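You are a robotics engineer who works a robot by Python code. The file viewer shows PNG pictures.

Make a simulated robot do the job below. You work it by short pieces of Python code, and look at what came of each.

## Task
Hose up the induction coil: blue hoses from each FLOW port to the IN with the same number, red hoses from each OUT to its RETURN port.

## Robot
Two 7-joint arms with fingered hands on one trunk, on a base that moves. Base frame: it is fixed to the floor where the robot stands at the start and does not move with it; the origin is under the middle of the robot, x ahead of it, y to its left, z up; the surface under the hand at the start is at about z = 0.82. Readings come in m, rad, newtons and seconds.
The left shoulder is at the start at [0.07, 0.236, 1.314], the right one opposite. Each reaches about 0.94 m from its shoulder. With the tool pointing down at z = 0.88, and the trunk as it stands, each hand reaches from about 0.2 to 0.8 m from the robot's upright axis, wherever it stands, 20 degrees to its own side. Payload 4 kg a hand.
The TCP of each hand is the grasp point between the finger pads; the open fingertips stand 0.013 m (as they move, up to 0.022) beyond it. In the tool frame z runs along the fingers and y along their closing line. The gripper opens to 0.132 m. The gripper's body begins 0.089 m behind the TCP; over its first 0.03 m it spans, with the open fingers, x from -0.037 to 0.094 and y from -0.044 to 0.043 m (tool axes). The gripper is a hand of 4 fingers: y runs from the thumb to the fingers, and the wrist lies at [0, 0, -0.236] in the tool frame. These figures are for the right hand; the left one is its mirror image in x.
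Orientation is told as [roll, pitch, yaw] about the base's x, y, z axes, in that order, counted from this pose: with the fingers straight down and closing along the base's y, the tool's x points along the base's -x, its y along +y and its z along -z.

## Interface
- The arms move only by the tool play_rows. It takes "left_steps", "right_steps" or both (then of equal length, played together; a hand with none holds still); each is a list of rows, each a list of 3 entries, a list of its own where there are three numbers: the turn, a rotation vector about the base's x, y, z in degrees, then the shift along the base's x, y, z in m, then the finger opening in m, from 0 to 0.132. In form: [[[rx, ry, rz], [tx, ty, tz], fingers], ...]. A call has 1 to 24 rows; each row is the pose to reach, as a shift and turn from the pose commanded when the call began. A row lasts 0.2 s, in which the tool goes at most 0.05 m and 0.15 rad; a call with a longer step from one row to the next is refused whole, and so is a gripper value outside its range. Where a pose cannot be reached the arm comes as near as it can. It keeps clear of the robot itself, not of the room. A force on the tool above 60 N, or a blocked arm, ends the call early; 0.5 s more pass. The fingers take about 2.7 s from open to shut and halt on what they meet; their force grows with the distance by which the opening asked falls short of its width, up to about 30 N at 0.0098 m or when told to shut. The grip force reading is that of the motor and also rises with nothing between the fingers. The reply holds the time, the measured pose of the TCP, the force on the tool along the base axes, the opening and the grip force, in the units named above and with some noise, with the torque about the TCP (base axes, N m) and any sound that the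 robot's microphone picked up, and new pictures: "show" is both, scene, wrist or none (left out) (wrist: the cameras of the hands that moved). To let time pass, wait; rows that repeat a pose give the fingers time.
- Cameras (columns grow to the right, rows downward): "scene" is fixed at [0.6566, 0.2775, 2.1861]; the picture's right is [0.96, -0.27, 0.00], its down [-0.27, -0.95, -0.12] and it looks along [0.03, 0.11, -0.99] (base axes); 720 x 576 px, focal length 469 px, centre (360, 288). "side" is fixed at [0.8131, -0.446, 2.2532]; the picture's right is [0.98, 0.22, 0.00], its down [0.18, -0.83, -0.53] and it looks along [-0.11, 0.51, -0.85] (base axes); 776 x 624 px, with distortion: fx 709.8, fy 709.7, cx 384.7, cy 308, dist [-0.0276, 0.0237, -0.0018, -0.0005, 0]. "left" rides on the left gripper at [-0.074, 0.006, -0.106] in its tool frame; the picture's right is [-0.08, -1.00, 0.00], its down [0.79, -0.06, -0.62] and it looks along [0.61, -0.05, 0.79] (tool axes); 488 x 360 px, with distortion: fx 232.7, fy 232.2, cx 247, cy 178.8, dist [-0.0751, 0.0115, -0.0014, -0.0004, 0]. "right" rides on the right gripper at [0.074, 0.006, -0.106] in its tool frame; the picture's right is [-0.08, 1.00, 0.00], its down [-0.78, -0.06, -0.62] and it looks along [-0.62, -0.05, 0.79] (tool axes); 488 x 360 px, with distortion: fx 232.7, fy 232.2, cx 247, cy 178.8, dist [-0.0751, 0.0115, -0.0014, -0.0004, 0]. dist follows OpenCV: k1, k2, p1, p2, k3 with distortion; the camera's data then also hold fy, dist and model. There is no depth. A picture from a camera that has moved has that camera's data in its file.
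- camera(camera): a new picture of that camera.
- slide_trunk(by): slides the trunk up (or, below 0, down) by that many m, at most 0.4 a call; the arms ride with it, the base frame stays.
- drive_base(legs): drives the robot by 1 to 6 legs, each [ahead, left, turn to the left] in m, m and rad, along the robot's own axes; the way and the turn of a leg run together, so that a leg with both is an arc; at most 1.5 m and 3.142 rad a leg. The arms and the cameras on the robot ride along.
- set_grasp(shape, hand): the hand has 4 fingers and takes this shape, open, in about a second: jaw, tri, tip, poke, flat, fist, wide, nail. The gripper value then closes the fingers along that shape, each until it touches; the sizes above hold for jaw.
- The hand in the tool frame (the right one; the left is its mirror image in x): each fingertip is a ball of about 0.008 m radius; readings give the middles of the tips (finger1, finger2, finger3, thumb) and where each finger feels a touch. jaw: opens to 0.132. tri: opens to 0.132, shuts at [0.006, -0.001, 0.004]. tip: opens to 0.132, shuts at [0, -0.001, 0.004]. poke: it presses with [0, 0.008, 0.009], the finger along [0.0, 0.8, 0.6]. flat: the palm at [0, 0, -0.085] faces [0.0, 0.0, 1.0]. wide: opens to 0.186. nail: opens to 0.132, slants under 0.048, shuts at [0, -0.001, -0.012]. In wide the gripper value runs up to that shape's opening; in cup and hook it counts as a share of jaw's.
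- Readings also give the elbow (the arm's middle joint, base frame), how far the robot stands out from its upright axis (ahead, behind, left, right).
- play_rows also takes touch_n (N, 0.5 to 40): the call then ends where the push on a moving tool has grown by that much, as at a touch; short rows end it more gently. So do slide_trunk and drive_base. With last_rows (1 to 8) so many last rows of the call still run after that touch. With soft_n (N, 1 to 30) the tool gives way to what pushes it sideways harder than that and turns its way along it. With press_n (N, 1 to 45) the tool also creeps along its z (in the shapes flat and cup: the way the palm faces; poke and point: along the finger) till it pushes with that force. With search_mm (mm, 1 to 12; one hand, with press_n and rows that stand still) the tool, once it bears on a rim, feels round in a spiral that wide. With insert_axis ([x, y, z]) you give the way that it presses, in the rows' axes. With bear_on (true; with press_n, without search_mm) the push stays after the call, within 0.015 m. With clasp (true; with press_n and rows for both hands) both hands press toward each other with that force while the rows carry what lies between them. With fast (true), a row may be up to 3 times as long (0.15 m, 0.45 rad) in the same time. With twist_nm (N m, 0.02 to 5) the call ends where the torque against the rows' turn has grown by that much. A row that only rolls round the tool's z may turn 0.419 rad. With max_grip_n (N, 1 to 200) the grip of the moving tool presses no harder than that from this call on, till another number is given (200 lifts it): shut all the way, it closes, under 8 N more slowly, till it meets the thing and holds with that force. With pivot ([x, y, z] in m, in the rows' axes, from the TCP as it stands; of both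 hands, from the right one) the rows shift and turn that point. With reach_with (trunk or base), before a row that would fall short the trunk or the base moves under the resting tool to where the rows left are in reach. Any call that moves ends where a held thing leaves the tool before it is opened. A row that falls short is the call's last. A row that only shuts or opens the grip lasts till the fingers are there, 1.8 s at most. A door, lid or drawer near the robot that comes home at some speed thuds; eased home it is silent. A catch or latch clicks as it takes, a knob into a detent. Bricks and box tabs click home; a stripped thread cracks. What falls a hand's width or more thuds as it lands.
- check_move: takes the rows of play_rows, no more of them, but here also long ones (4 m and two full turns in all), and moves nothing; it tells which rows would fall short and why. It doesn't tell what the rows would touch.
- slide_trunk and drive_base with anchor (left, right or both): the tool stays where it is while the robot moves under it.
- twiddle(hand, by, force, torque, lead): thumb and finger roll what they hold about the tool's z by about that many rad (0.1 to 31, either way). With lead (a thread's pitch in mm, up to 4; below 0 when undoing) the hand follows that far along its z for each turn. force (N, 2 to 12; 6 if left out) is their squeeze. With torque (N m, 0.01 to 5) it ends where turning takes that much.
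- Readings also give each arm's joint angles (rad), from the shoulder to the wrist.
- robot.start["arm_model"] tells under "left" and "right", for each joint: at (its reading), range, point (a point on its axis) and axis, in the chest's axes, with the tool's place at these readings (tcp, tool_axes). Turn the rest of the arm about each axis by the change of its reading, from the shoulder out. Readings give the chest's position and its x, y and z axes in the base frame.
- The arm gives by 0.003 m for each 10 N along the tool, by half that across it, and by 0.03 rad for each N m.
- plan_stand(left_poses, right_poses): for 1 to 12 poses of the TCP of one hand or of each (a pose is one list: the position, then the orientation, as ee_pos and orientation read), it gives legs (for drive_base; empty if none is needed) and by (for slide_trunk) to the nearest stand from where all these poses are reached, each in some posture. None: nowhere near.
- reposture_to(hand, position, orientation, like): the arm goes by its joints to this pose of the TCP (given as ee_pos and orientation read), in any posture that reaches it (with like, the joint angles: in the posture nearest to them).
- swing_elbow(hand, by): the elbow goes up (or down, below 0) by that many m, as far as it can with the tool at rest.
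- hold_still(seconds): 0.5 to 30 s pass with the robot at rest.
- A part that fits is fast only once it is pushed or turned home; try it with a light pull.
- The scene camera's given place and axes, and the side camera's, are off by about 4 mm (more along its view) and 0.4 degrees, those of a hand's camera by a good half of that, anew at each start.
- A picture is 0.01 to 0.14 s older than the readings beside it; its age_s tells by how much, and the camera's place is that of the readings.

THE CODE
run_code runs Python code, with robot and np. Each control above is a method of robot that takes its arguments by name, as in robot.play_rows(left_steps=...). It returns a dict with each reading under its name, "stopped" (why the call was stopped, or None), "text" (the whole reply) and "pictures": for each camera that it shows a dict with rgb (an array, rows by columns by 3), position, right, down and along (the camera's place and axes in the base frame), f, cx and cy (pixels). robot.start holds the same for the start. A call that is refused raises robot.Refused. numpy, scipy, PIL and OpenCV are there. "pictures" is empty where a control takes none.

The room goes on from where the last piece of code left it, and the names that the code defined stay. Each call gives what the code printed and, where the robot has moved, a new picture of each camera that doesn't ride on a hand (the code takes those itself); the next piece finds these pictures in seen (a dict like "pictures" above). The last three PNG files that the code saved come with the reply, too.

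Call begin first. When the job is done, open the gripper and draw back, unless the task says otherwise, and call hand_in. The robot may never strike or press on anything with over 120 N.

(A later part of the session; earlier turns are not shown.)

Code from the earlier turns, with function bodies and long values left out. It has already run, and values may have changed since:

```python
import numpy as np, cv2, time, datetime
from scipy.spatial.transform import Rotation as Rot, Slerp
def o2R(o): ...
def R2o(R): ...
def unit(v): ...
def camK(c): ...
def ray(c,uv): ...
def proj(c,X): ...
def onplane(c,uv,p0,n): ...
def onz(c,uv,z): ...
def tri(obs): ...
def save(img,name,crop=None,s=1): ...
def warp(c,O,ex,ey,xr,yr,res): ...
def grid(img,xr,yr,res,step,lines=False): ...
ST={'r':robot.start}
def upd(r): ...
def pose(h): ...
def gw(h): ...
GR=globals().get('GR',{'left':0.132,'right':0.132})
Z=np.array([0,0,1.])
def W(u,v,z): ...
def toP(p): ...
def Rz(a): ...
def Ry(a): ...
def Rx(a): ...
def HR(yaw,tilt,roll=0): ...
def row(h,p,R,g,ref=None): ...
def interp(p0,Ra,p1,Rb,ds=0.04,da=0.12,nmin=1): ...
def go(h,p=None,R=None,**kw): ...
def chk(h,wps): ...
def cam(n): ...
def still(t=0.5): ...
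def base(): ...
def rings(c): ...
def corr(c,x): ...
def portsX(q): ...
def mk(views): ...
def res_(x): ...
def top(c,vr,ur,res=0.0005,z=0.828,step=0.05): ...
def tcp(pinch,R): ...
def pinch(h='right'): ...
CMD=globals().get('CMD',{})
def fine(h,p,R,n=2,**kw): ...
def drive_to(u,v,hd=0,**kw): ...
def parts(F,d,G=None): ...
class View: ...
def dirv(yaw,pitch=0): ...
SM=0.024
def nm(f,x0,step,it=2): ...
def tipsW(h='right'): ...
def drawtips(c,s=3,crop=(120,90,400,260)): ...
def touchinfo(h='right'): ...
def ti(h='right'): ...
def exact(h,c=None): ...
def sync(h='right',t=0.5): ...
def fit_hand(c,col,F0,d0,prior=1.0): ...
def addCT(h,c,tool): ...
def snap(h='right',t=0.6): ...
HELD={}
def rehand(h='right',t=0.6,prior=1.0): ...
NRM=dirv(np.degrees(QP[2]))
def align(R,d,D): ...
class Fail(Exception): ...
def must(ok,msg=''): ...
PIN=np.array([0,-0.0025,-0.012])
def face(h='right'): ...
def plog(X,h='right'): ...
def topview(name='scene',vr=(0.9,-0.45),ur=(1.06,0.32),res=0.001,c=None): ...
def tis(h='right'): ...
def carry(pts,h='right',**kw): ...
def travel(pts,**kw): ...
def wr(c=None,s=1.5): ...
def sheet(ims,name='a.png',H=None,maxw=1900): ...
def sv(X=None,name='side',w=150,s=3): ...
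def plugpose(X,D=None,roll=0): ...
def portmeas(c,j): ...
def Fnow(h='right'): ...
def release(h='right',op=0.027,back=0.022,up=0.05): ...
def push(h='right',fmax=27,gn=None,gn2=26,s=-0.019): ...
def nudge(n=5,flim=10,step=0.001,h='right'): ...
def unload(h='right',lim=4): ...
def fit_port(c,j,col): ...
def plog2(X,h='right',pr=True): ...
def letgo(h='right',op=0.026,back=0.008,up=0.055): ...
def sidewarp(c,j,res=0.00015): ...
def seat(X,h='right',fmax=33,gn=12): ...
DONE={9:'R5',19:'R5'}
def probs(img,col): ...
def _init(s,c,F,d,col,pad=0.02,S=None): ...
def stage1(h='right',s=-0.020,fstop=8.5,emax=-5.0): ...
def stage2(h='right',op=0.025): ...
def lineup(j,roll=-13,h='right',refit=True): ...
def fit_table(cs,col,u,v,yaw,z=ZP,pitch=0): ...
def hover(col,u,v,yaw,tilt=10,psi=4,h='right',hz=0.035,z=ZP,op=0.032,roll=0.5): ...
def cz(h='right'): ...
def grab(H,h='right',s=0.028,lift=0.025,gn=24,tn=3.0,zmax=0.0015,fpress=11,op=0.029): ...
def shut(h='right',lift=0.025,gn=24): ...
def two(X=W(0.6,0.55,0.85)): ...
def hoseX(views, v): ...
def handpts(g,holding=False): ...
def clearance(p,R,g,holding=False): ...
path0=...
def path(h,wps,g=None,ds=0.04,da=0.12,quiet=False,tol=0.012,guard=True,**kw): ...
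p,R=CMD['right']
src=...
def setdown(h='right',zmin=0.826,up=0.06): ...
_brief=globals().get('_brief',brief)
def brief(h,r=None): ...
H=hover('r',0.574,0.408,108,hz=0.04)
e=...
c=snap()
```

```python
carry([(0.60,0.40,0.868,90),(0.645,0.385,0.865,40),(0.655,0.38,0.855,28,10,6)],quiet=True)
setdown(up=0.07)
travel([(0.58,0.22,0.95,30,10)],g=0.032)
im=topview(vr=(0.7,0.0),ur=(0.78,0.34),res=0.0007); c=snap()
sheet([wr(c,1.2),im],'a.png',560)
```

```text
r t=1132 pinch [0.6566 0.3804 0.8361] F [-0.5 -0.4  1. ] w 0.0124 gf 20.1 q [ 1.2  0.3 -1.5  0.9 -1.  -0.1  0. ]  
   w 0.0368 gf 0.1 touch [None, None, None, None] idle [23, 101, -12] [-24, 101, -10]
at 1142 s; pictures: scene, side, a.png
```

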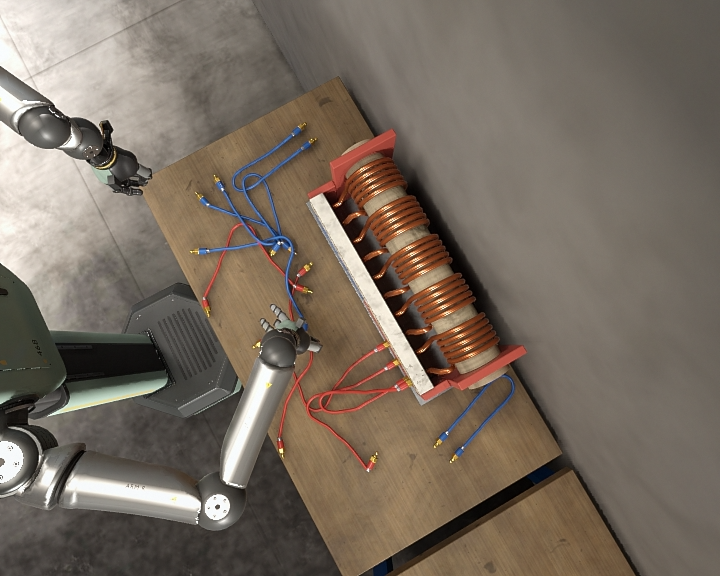

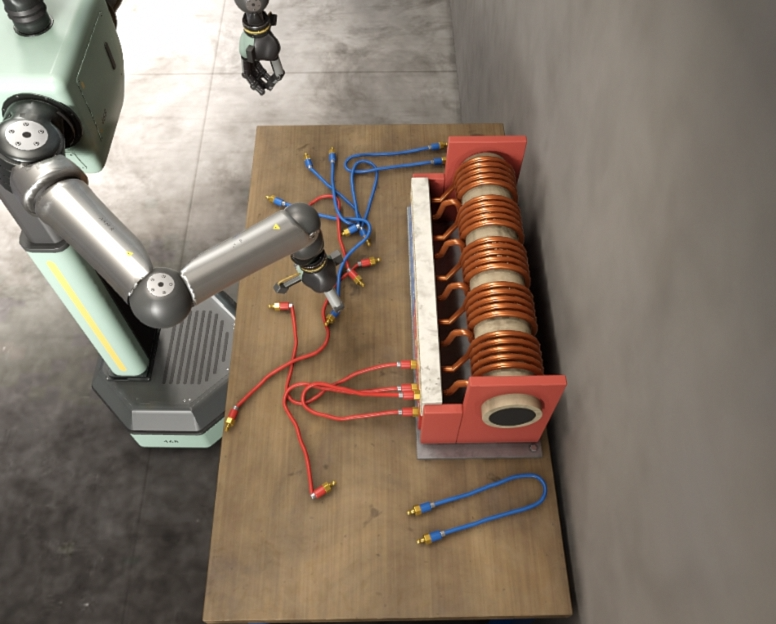

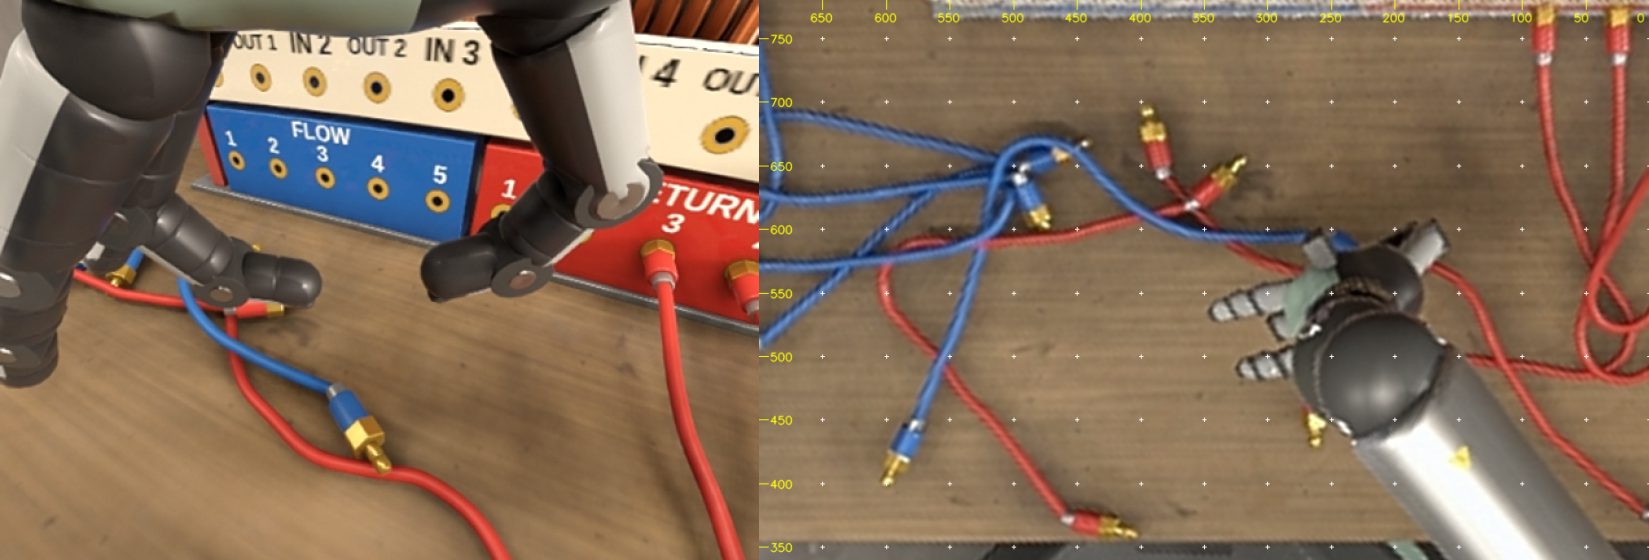

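```python
travel([(0.60,0.25,1.05,0,10)],g=0.032)
im=topview(vr=(0.5,-0.25),ur=(0.80,0.30),res=0.0007)
sheet([im],'a.png')
drive_to(-0.08,0.15)
for y in (-125,-115,-105):
    R=HR(y,10,0.5); print(y,chk('right',[(tcp(W(0.365,-0.015,0.95),HR(-60,10)),HR(-60,10)),(tcp(W(0.365,-0.015,0.87),R),R),(tcp(W(0.365,-0.015,0.83),R),R)])[:250])
```

```text
base [-0.08    0.1592] 0.2 None
-125 right hand would fall short: row 2, 3 (row 2: joint 5, 7 at its end (1 is at the shoulder); short by 0.03 m and 0.454 rad; another posture of the arm reaches the last pose; with reach_with the robot looks for a place from which the rows are in reach)
-115 right hand would fall short: row 2, 3 (row 2: joint 5, 7 at its end (1 is at the shoulder); short by 0.021 m and 0.262 rad; another posture of the arm reaches the last pose; with reach_with the robot looks for a place from which the rows are in reach
-105 right hand would fall short: row 2 (row 2: joint 5, 7 at its end (1 is at the shoulder); short by 0.003 m and 0.052 rad; another posture of the arm reaches the last pose; with reach_with the robot looks for a place from which the rows are in reach)
r
at 1151 s; pictures: scene, side, a.png
```

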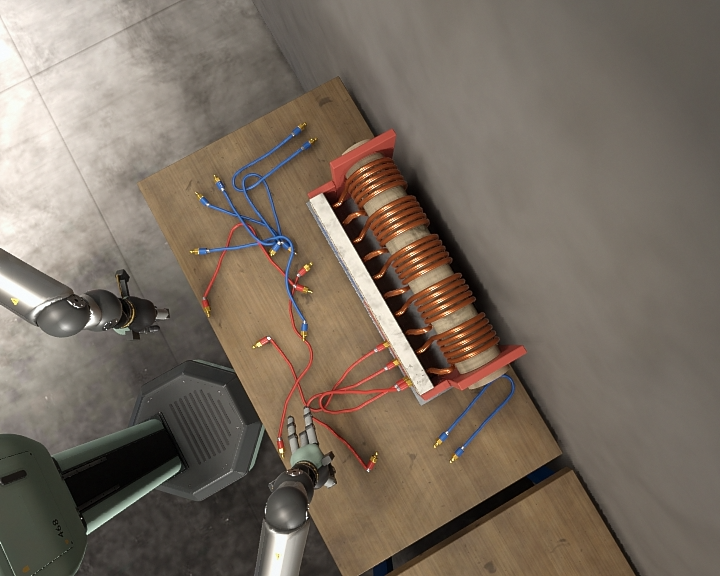

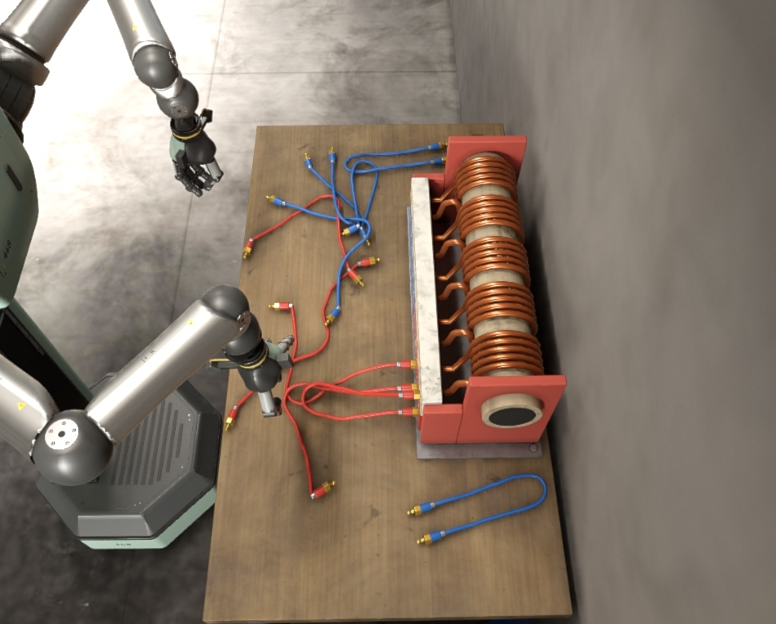

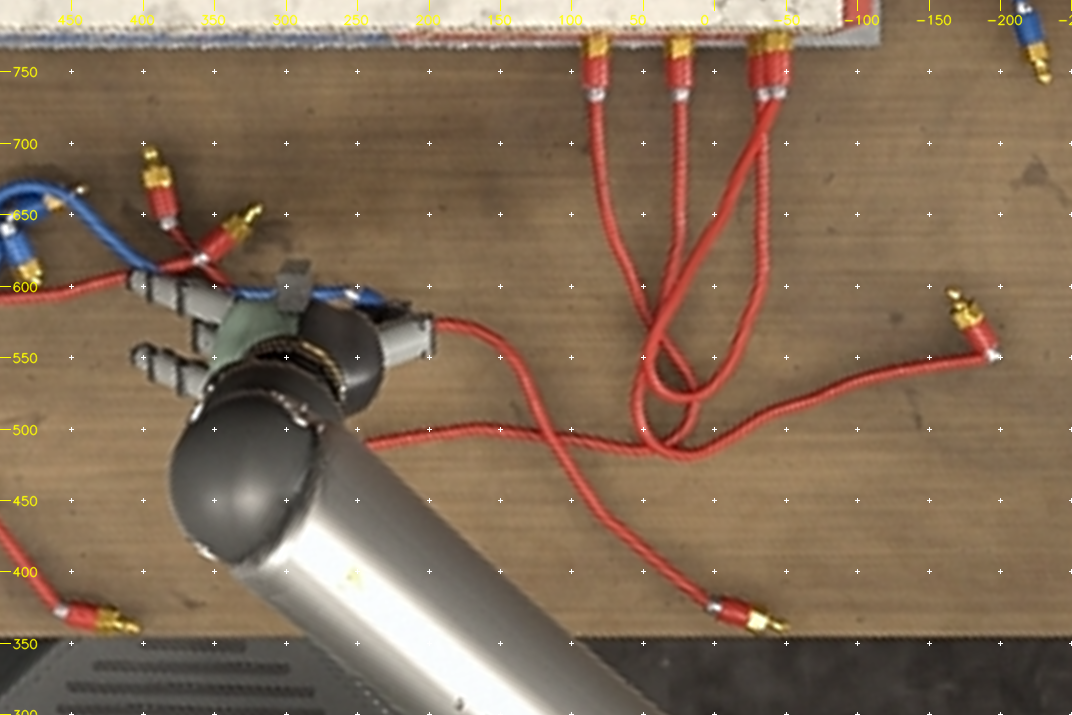

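```python
drive_to(-0.07,0.33)
R=HR(-105,10,0.5); print(chk('right',[(tcp(W(0.372,-0.015,0.95),HR(-60,10)),HR(-60,10)),(tcp(W(0.372,-0.015,0.87),R),R),(tcp(W(0.372,-0.015,0.83),R),R)])[:150])
travel([(0.40,-0.01,0.98,-60,10),(0.375,-0.015,0.92,-104,10)],g=0.032)
H=hover('r',0.372,-0.015,-108)
sheet([wr(H['c'],1.2),H['im']],'a.png',420)
```

```text
base [-0.0685  0.3304] 0.0 None
every row is in reach
right fingertips at the last pose, as now bent (base frame): [[0.472, 0.091, 0.826], [0.393, 0.07, 0.828], [0.471, 0.046, 0.835]
plug [ 0.3705 -0.011   0.8328] yaw -107.9 pitch -3.2 score 1.24
at 1164 s; pictures: scene, side, a.png
```

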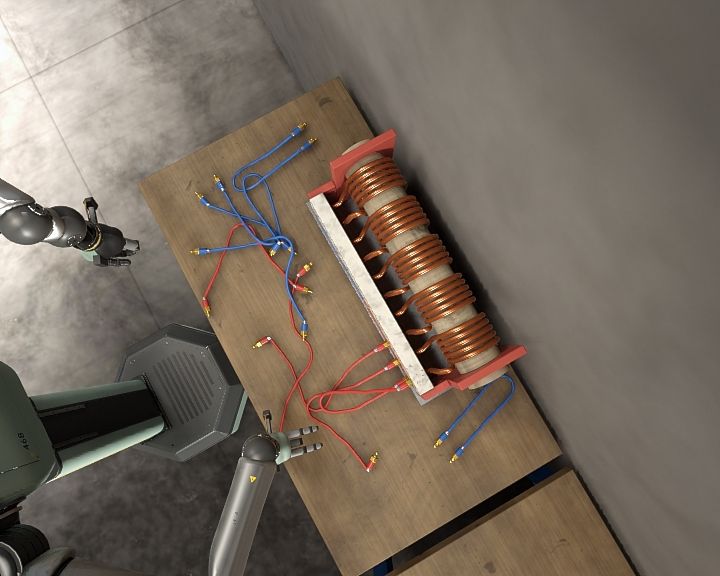

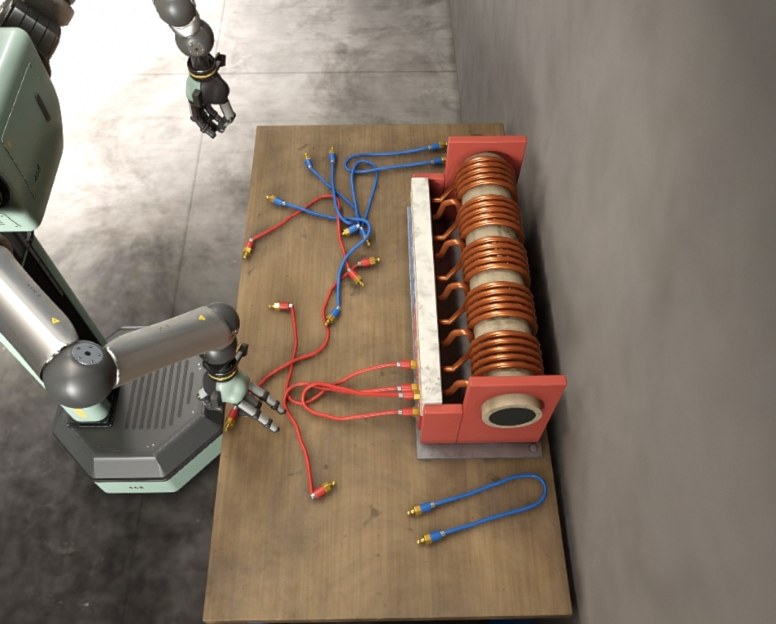

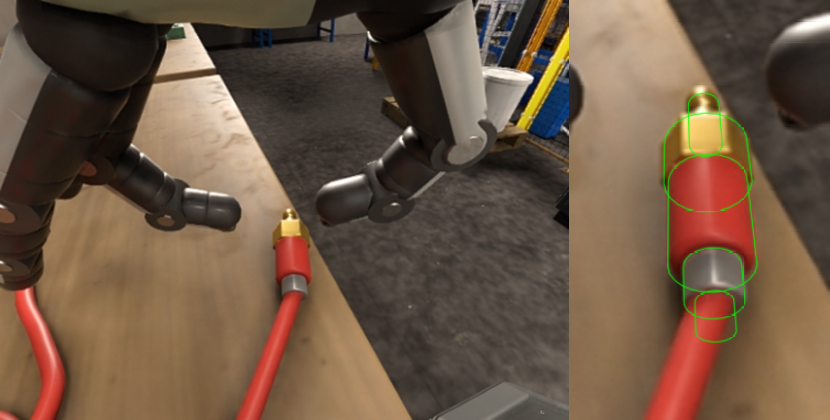

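```python
H['roll']=1.5; H['pt']=0
src='''
def grabz(H,zp=0.8302,h='right',s=0.028,lift=0.025,gn=24,op=0.029):
    g,y,col,z,pt=H['g'],H['y'],H['col'],H['z'],H['pt']
    R=HR(y+H['psi'],H['tilt'],H['roll'])
    must(go(h,tcp(g+Z*0.02,R),R,quiet=True,ds=0.01))
    c=snap(h); gp=toP(g); g2,y2,pt2,im,sc=fit_table([c],col,gp[0],gp[1],y,z,pt); print('plug',toP(g2),'yaw %.1f pitch %.1f score %.2f'%(y2,pt2,sc))
    must(np.linalg.norm(g2-g)<0.007 and abs(y2-y)<7,'fits differ')
    g=(g+g2)/2; y=(y+y2)/2; d=dirv(y,(pt+pt2)/2); g=g+d*(SM-s); R=HR(y+H['psi'],H['tilt'],H['roll']); sync(h,0)
    HELD.clear(); HELD.update(col=col,im=np.hstack([H['im'],im]),d0=d,s0=s)
    g[2]=zp; go(h,tcp(g+Z*0.012,R),R,g=op,quiet=True,touch_n=5)
    go(h,tcp(g,R),R,ds=0.003,touch_n=4,quiet=True); still(); print('at',toP(pinch(h)),ST['r'].get(h+'_touch'),Fnow(h))
    must(pinch(h)[2]<zp+0.0025,'too high')
    shut(h,lift,gn)
'''
exec(src); open('/workdir/runs/start0/lib7.py','a').write(src)
grabz(H)
sheet([wr(HELD['c'],1.2),HELD['im']],'a.png',380)
```

```text
plug [ 0.3701 -0.0102  0.8324] yaw -108.1 pitch -2.2 score 1.11
at [ 0.37   -0.0057  0.8292] None [ 0.1723 -0.2261  0.54  ]
   w 0.0155 gf 7.4 touch [[24, 95, 0], [-1, 9, -11], [-22, 85, 8], [0, -13, -12]] idle [24, 96, -6] [-22, 86, 0]
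   w 0.0121 gf 23.8 touch [None, [0, 8, -14], None, [0, -10, -10]] idle [23, 79, 4] [-24, 84, 2]
  in hand: s 27.8 lat -0.9 up 0.1 yaw -105.4 pitch -3.6 score 0.52
at 1180 s; pictures: scene, side, a.png
```

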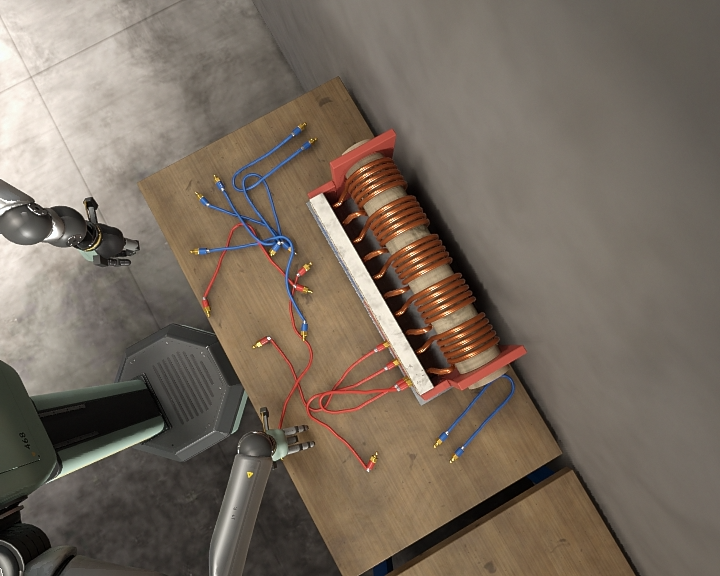

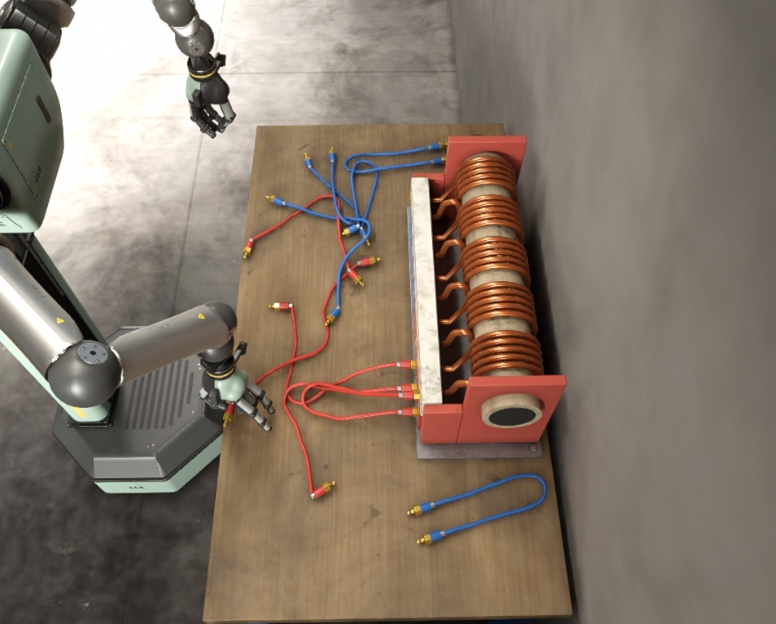

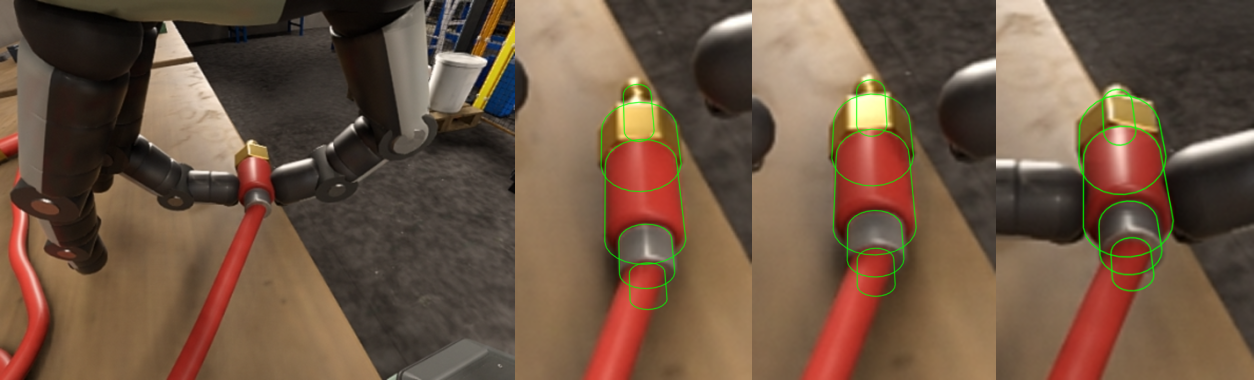

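```python
carry([(0.40,0.0,0.92,-90),(0.49,0.07,0.94,-30)],quiet=True)
drive_to(0.04,0.37,anchor='right'); sync()
carry([(0.58,0.14,0.93,0),(0.69,0.17,0.895,4,10,-8)],quiet=True)
c=rehand(); tis()
sheet([wr(c,1.2),HELD['im'],topview(vr=(0.5,-0.1),ur=(0.78,0.34),res=0.001)],'a.png',440)
```

```text
base [0.0393 0.3706] 0.2 None
  in hand: s 29.5 lat -1.5 up -1.3 yaw 2.0 pitch -3.6 score 0.19
   w 0.0107 gf 23.5 touch [None, [0, 7, -13], None, [0, -12, -11]] idle [23, 77, 4] [-23, 78, 3]
at 1196 s; pictures: scene, side, a.png
```

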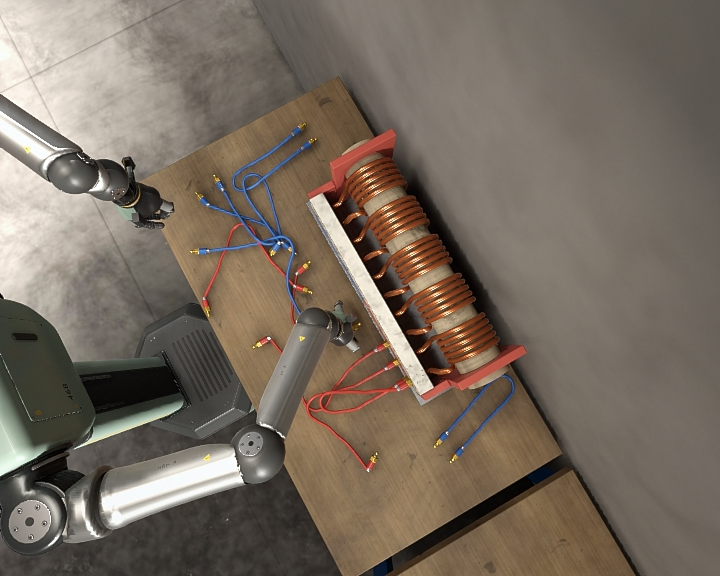

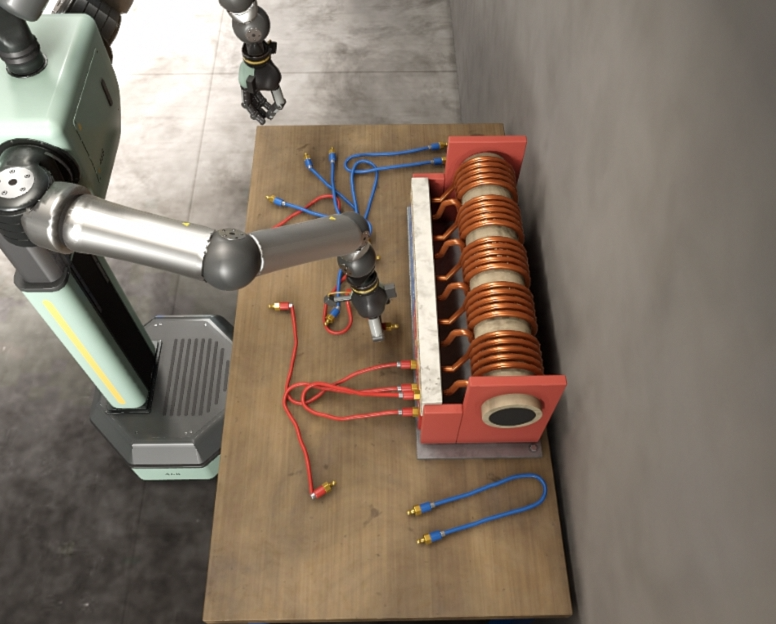

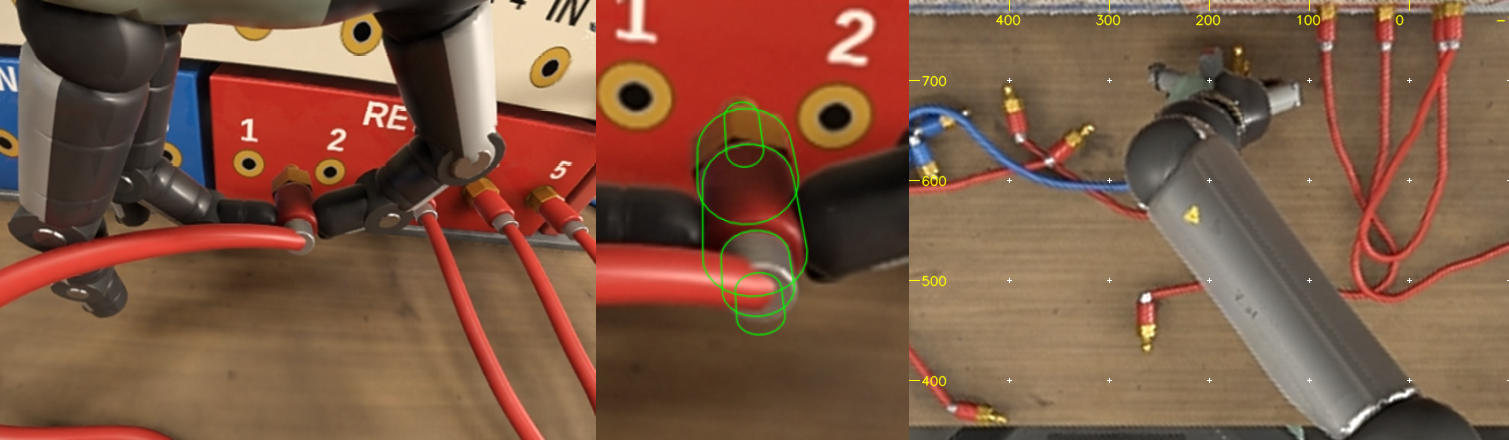

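```python
carry([(0.62,0.17,0.97,4,10,0),(0.47,0.17,1.14,0,10,0),(0.42,0.14,1.10,0,10,0),(0.43,0.12,1.0,0),(0.55,0.13,0.95,0),(0.69,0.16,0.893,4,10,-8)],quiet=True)
c=rehand(); tis()
sheet([wr(c,1.2),HELD['im'],sv(W(0.6,0.2,0.85),'side',110,3)],'a.png',440)
```

```text
in hand: s 26.9 lat -0.9 up 0.4 yaw 0.9 pitch -2.4 score 0.37
   w 0.0105 gf 24.2 touch [None, [0, 7, -13], None, [0, -11, -11]] idle [23, 77, 4] [-23, 78, 3]
at 1211 s; pictures: scene, side, a.png
```

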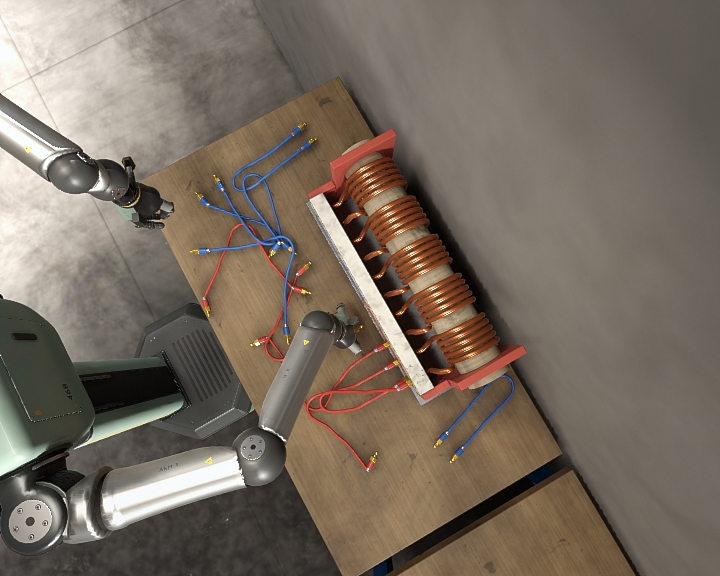

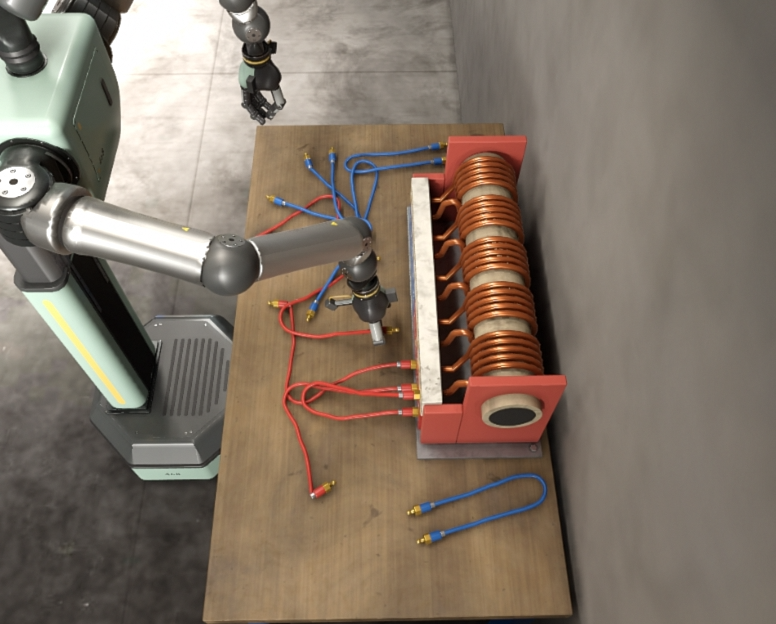

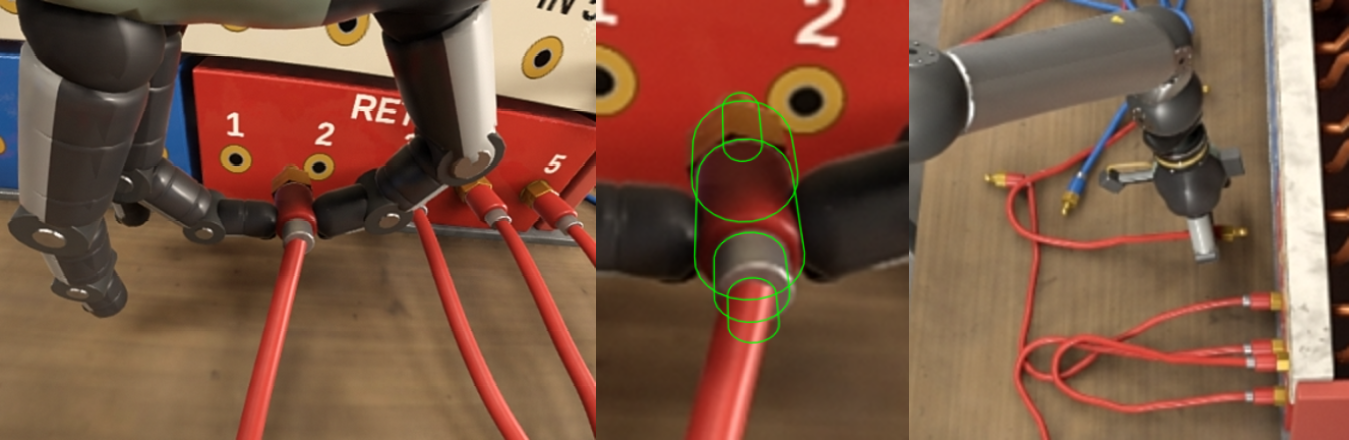

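```python
lineup(6,roll=-12); e=stage1(); print(e)
sheet([wr(s=1.2),HELD['im'],HELD['im3']],'a.png',400)
```

```text
in hand: s 26.9 lat -0.7 up 0.5 yaw 1.1 pitch -0.9 score 0.50
  port offset mm [ 0.4 -0.9 -0.4] from [18, 5, 6]
  in hand: s 27.5 lat -0.9 up 0.1 yaw -0.7 pitch 0.6 score 0.34
  port offset mm [ 1.  -1.5  0.1] from [5]
   w 0.0105 gf 23.9 touch [None, [0, 7, -13], None, [0, -11, -11]] idle [23, 77, 4] [-23, 78, 3]
Traceback (most recent call last):
  File "code120", line 1, in <module>
    lineup(6,roll=-12); e=stage1(); print(e)
                          ~~~~~~^^
Fail: guard: 0.0020 at [0.7363 0.1405 0.8717]
at 1229 s; pictures: scene, side
```

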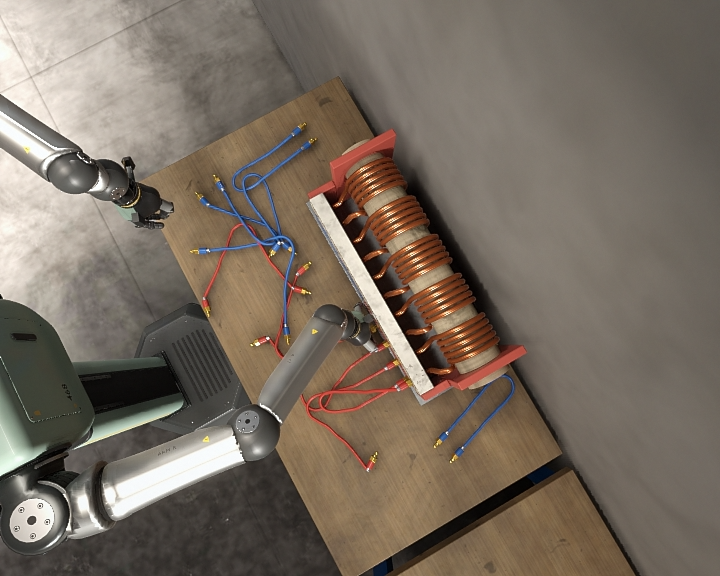

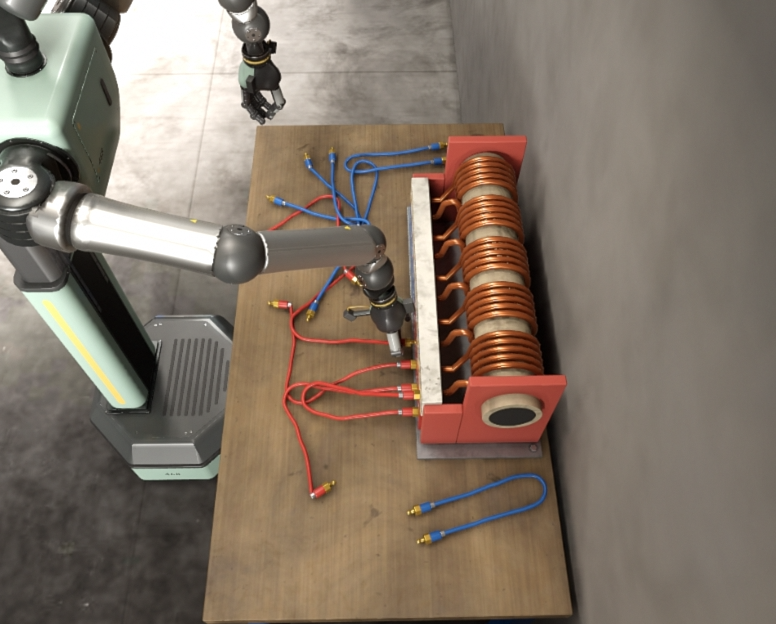

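```python
src='''
def path(h,wps,g=None,ds=0.04,da=0.12,quiet=False,tol=0.012,guard=True,**kw):
    if h=='right' and guard:
        if CMD.get(h) is None: sync(h)
        p0,Ra=CMD[h]; gg=GR[h] if g is None else g; hold=gg<0.005; gg=max(gg,0.015); c0=clearance(p0,Ra,gg,hold)
        for p1,Rb in wps:
            p1=p0 if p1 is None else np.asarray(p1,float); Rb=Ra if Rb is None else Rb
            if np.linalg.norm(p1-p0)>0.005 or Rot.from_matrix(Rb@Ra.T).magnitude()>0.05:
                for p,R in interp(p0,Ra,p1,Rb,0.015,0.1):
                    cl=clearance(p,R,gg,hold)
                    if cl<0.002 and cl<c0-0.0005: raise Fail('guard: %.4f at %s'%(cl,toP(p+R@PIN)))
            p0,Ra=p1,Rb
    return path0(h,wps,g=g,ds=ds,da=da,quiet=quiet,tol=tol,**kw)
'''
exec(src); open('/workdir/runs/start0/lib7.py','a').write(src)
X=HELD['X']; s_=(CMD['right'][0]+CMD['right'][1]@HELD['F']-X)@NRM; print(s_); plog(X)
e=stage1(s=s_); print(e)
sheet([wr(s=1.2),HELD['im3']],'a.png',400)
```

```text
-0.009500000000000008
  e [-11.3  -1.1  -1.5] F [-5.5  0.2  0.2] T [-0.01 -0.09  0.03] w 0.0106 -x-x stops so far: 1, the hardest at 73 N
-9.2:5 -8.3:5 -7.9:7 -6.7:10
  e [-7.1 -1.9 -0.5] F [-9.8  1.1 -0.4] T [-0.03 -0.11  0.01] w 0.0103 -x-x stops so far: 1, the hardest at 73 N
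   w 0.0103 gf 23.7 touch [None, [-1, 7, -13], None, [0, -11, -10]] idle [23, 77, 4] [-23, 78, 3]
  in hand: s 27.1 lat -0.9 up 0.5 yaw -1.8 pitch 2.7 score 0.17
  fitted face [-7.5 -2.4  1. ]
-7.118369246585555
at 1238 s; pictures: scene, side, a.png
```

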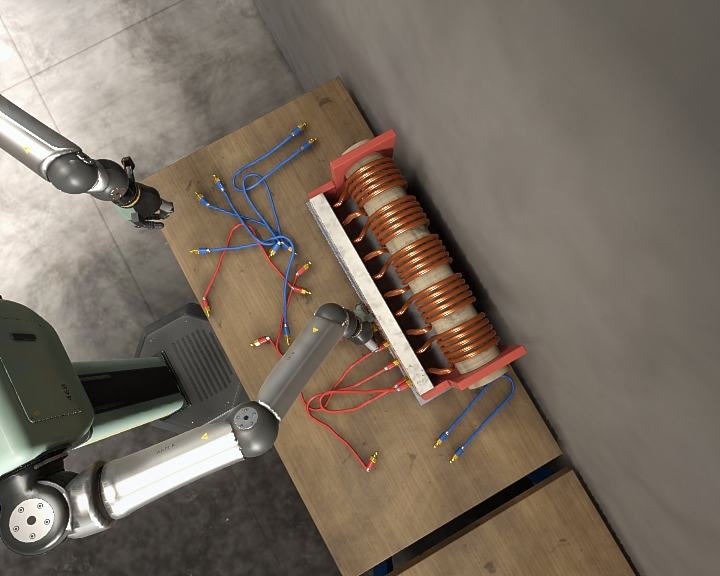

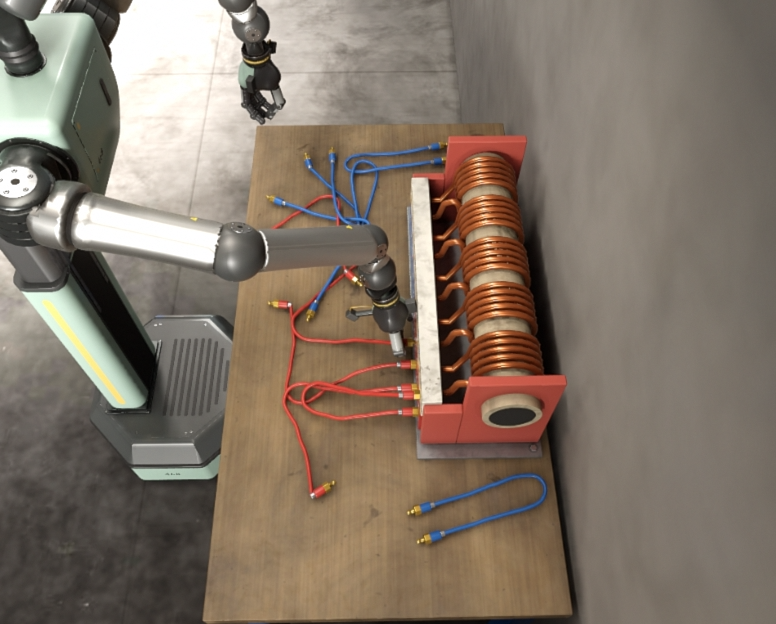

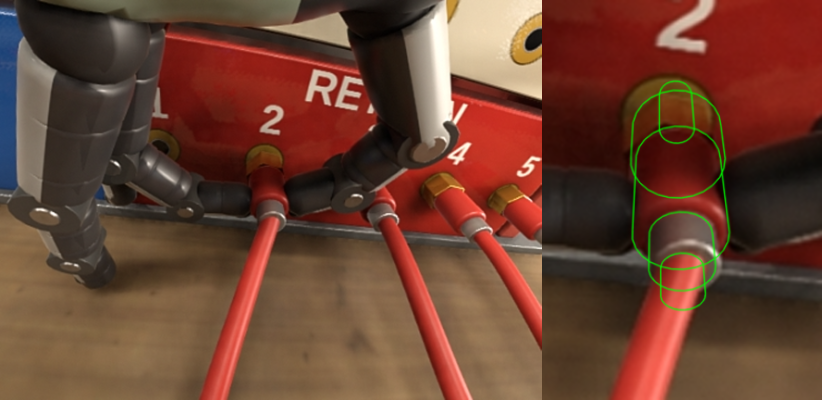

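```python
ok=stage2(); print(ok)
if ok:
    letgo(); DONE[6]='R_a A2' if isinstance(DONE,dict) else None
print(DONE)
sheet([wr(s=1.2)],'a.png')
```

```text
pin [-52.2   1.   -2.8] F [-1.2 -0.  -0.1] w 0.0048 gf 3 [[-3, 1, -11], None, [-3, -10, -10]] ['stops so far: 1, the hardest at 73 N']
-52.3:6 -52.7:9 -51.8:12 -50.8:15 -50.6:14 -50.4:17 -49.0:19 -45.5:17['heard: snap'] -45.4:18 -45.1:19 -41.4:17 -40.9:18 -40.6:24
  pin [-40.7   0.5  -4.8] F [-24.1  -0.8  -0.5] w 0.0039 gf 12 [[-1, 3, -12], None, [-2, -10, -13]] ['stops so far: 1, the hardest at 73 N']
SNAPPED
True
{9: 'R5', 19: 'R5', 8: 'R4', 7: 'R3', 6: 'R_a A2'}
at 1276 s; pictures: scene, side, a.png
```

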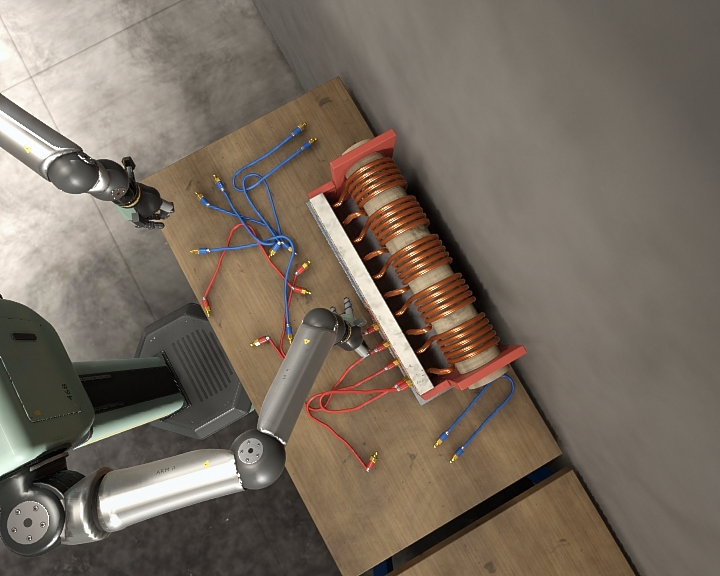

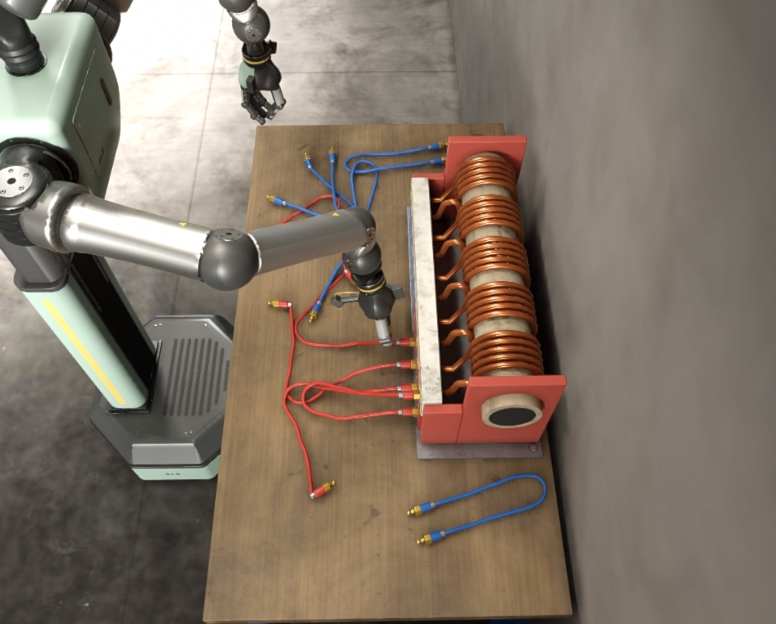

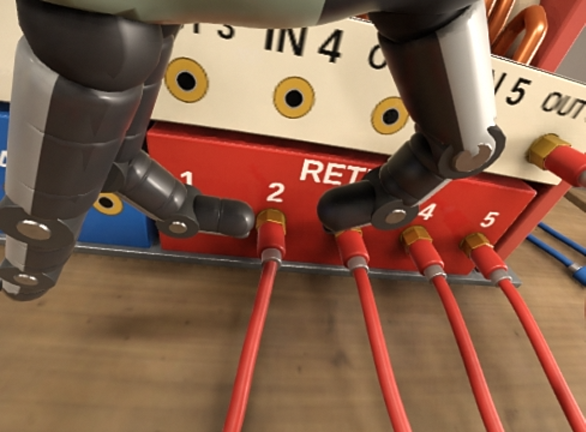

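```python
def upd(r):
    if 'right_ee_pos' in r:
        r['text']='\n'.join(l for l in r['text'].split('\n') if not l.startswith('stops so far')); ST['r']=r
    return r
def aside(v=None):
    b=toP(np.array([*base()[:2],0]))
    travel([(min(toP(pinch())[0],0.66),toP(pinch())[1],max(1.0,pinch()[2]),5,10),(0.50,b[1]-0.42 if v is None else v,1.08,0,10)],g=0.032)
aside()
sheet([topview(vr=(0.87,-0.1),ur=(0.90,0.32),res=0.0007)],'a.png')
```

```text
at 1282 s; pictures: scene, side, a.png
```

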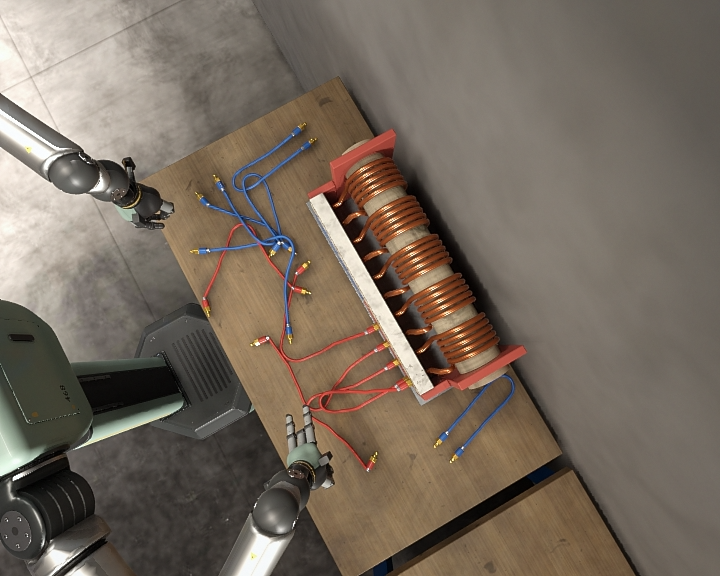

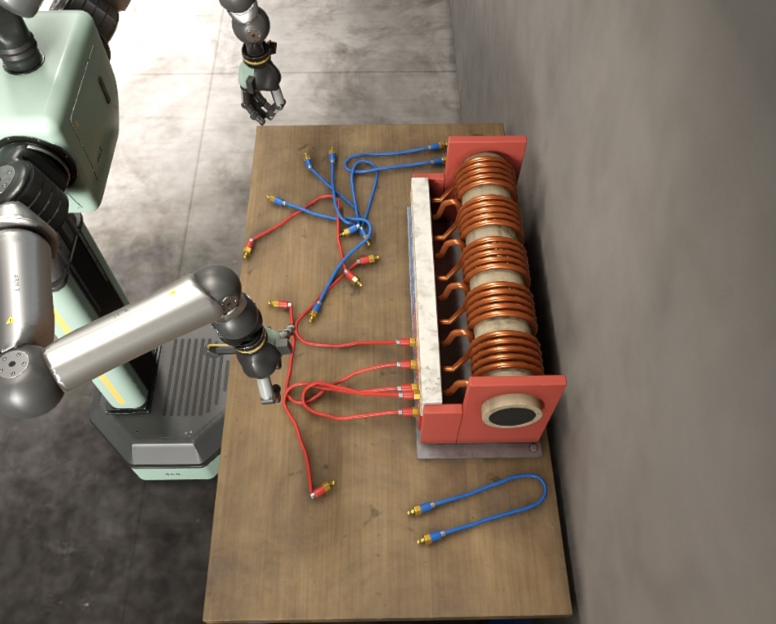

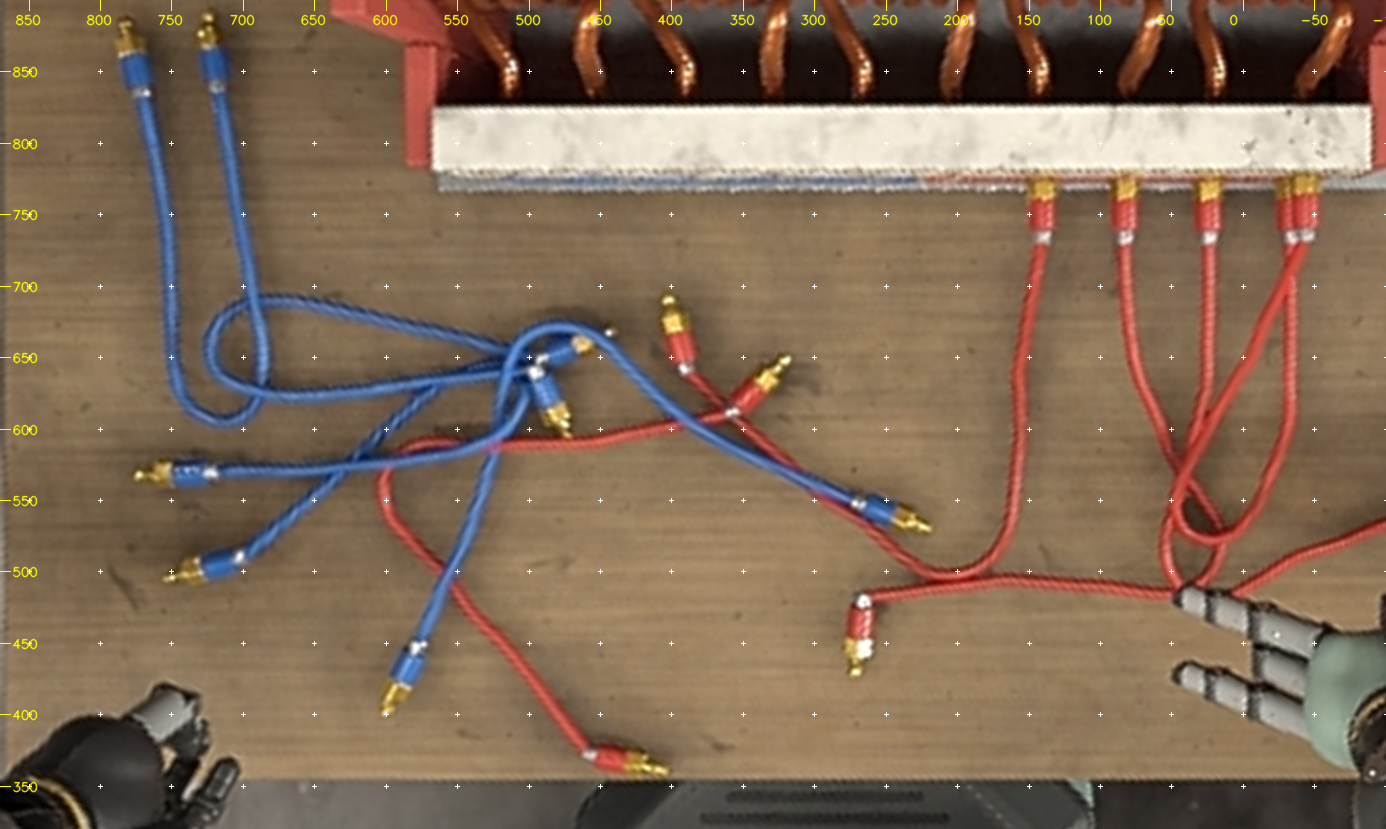

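```python
drive_to(0.02,0.56)
travel([(0.545,0.25,0.98,-60,10),(0.545,0.25,0.92,-106,10)],g=0.032)
H=hover('b',0.543,0.25,-110)
c=H['c']; sheet([wr(c,1.4),H['im'],top(c,(0.33,0.19),(0.61,0.48),0.00026,0.828)],'a.png',500)
```

```text
base [0.0229 0.5588] 0.1 None
plug [0.542  0.2559 0.8326] yaw -111.1 pitch -2.7 score 1.44
at 1294 s; pictures: scene, side, a.png
```

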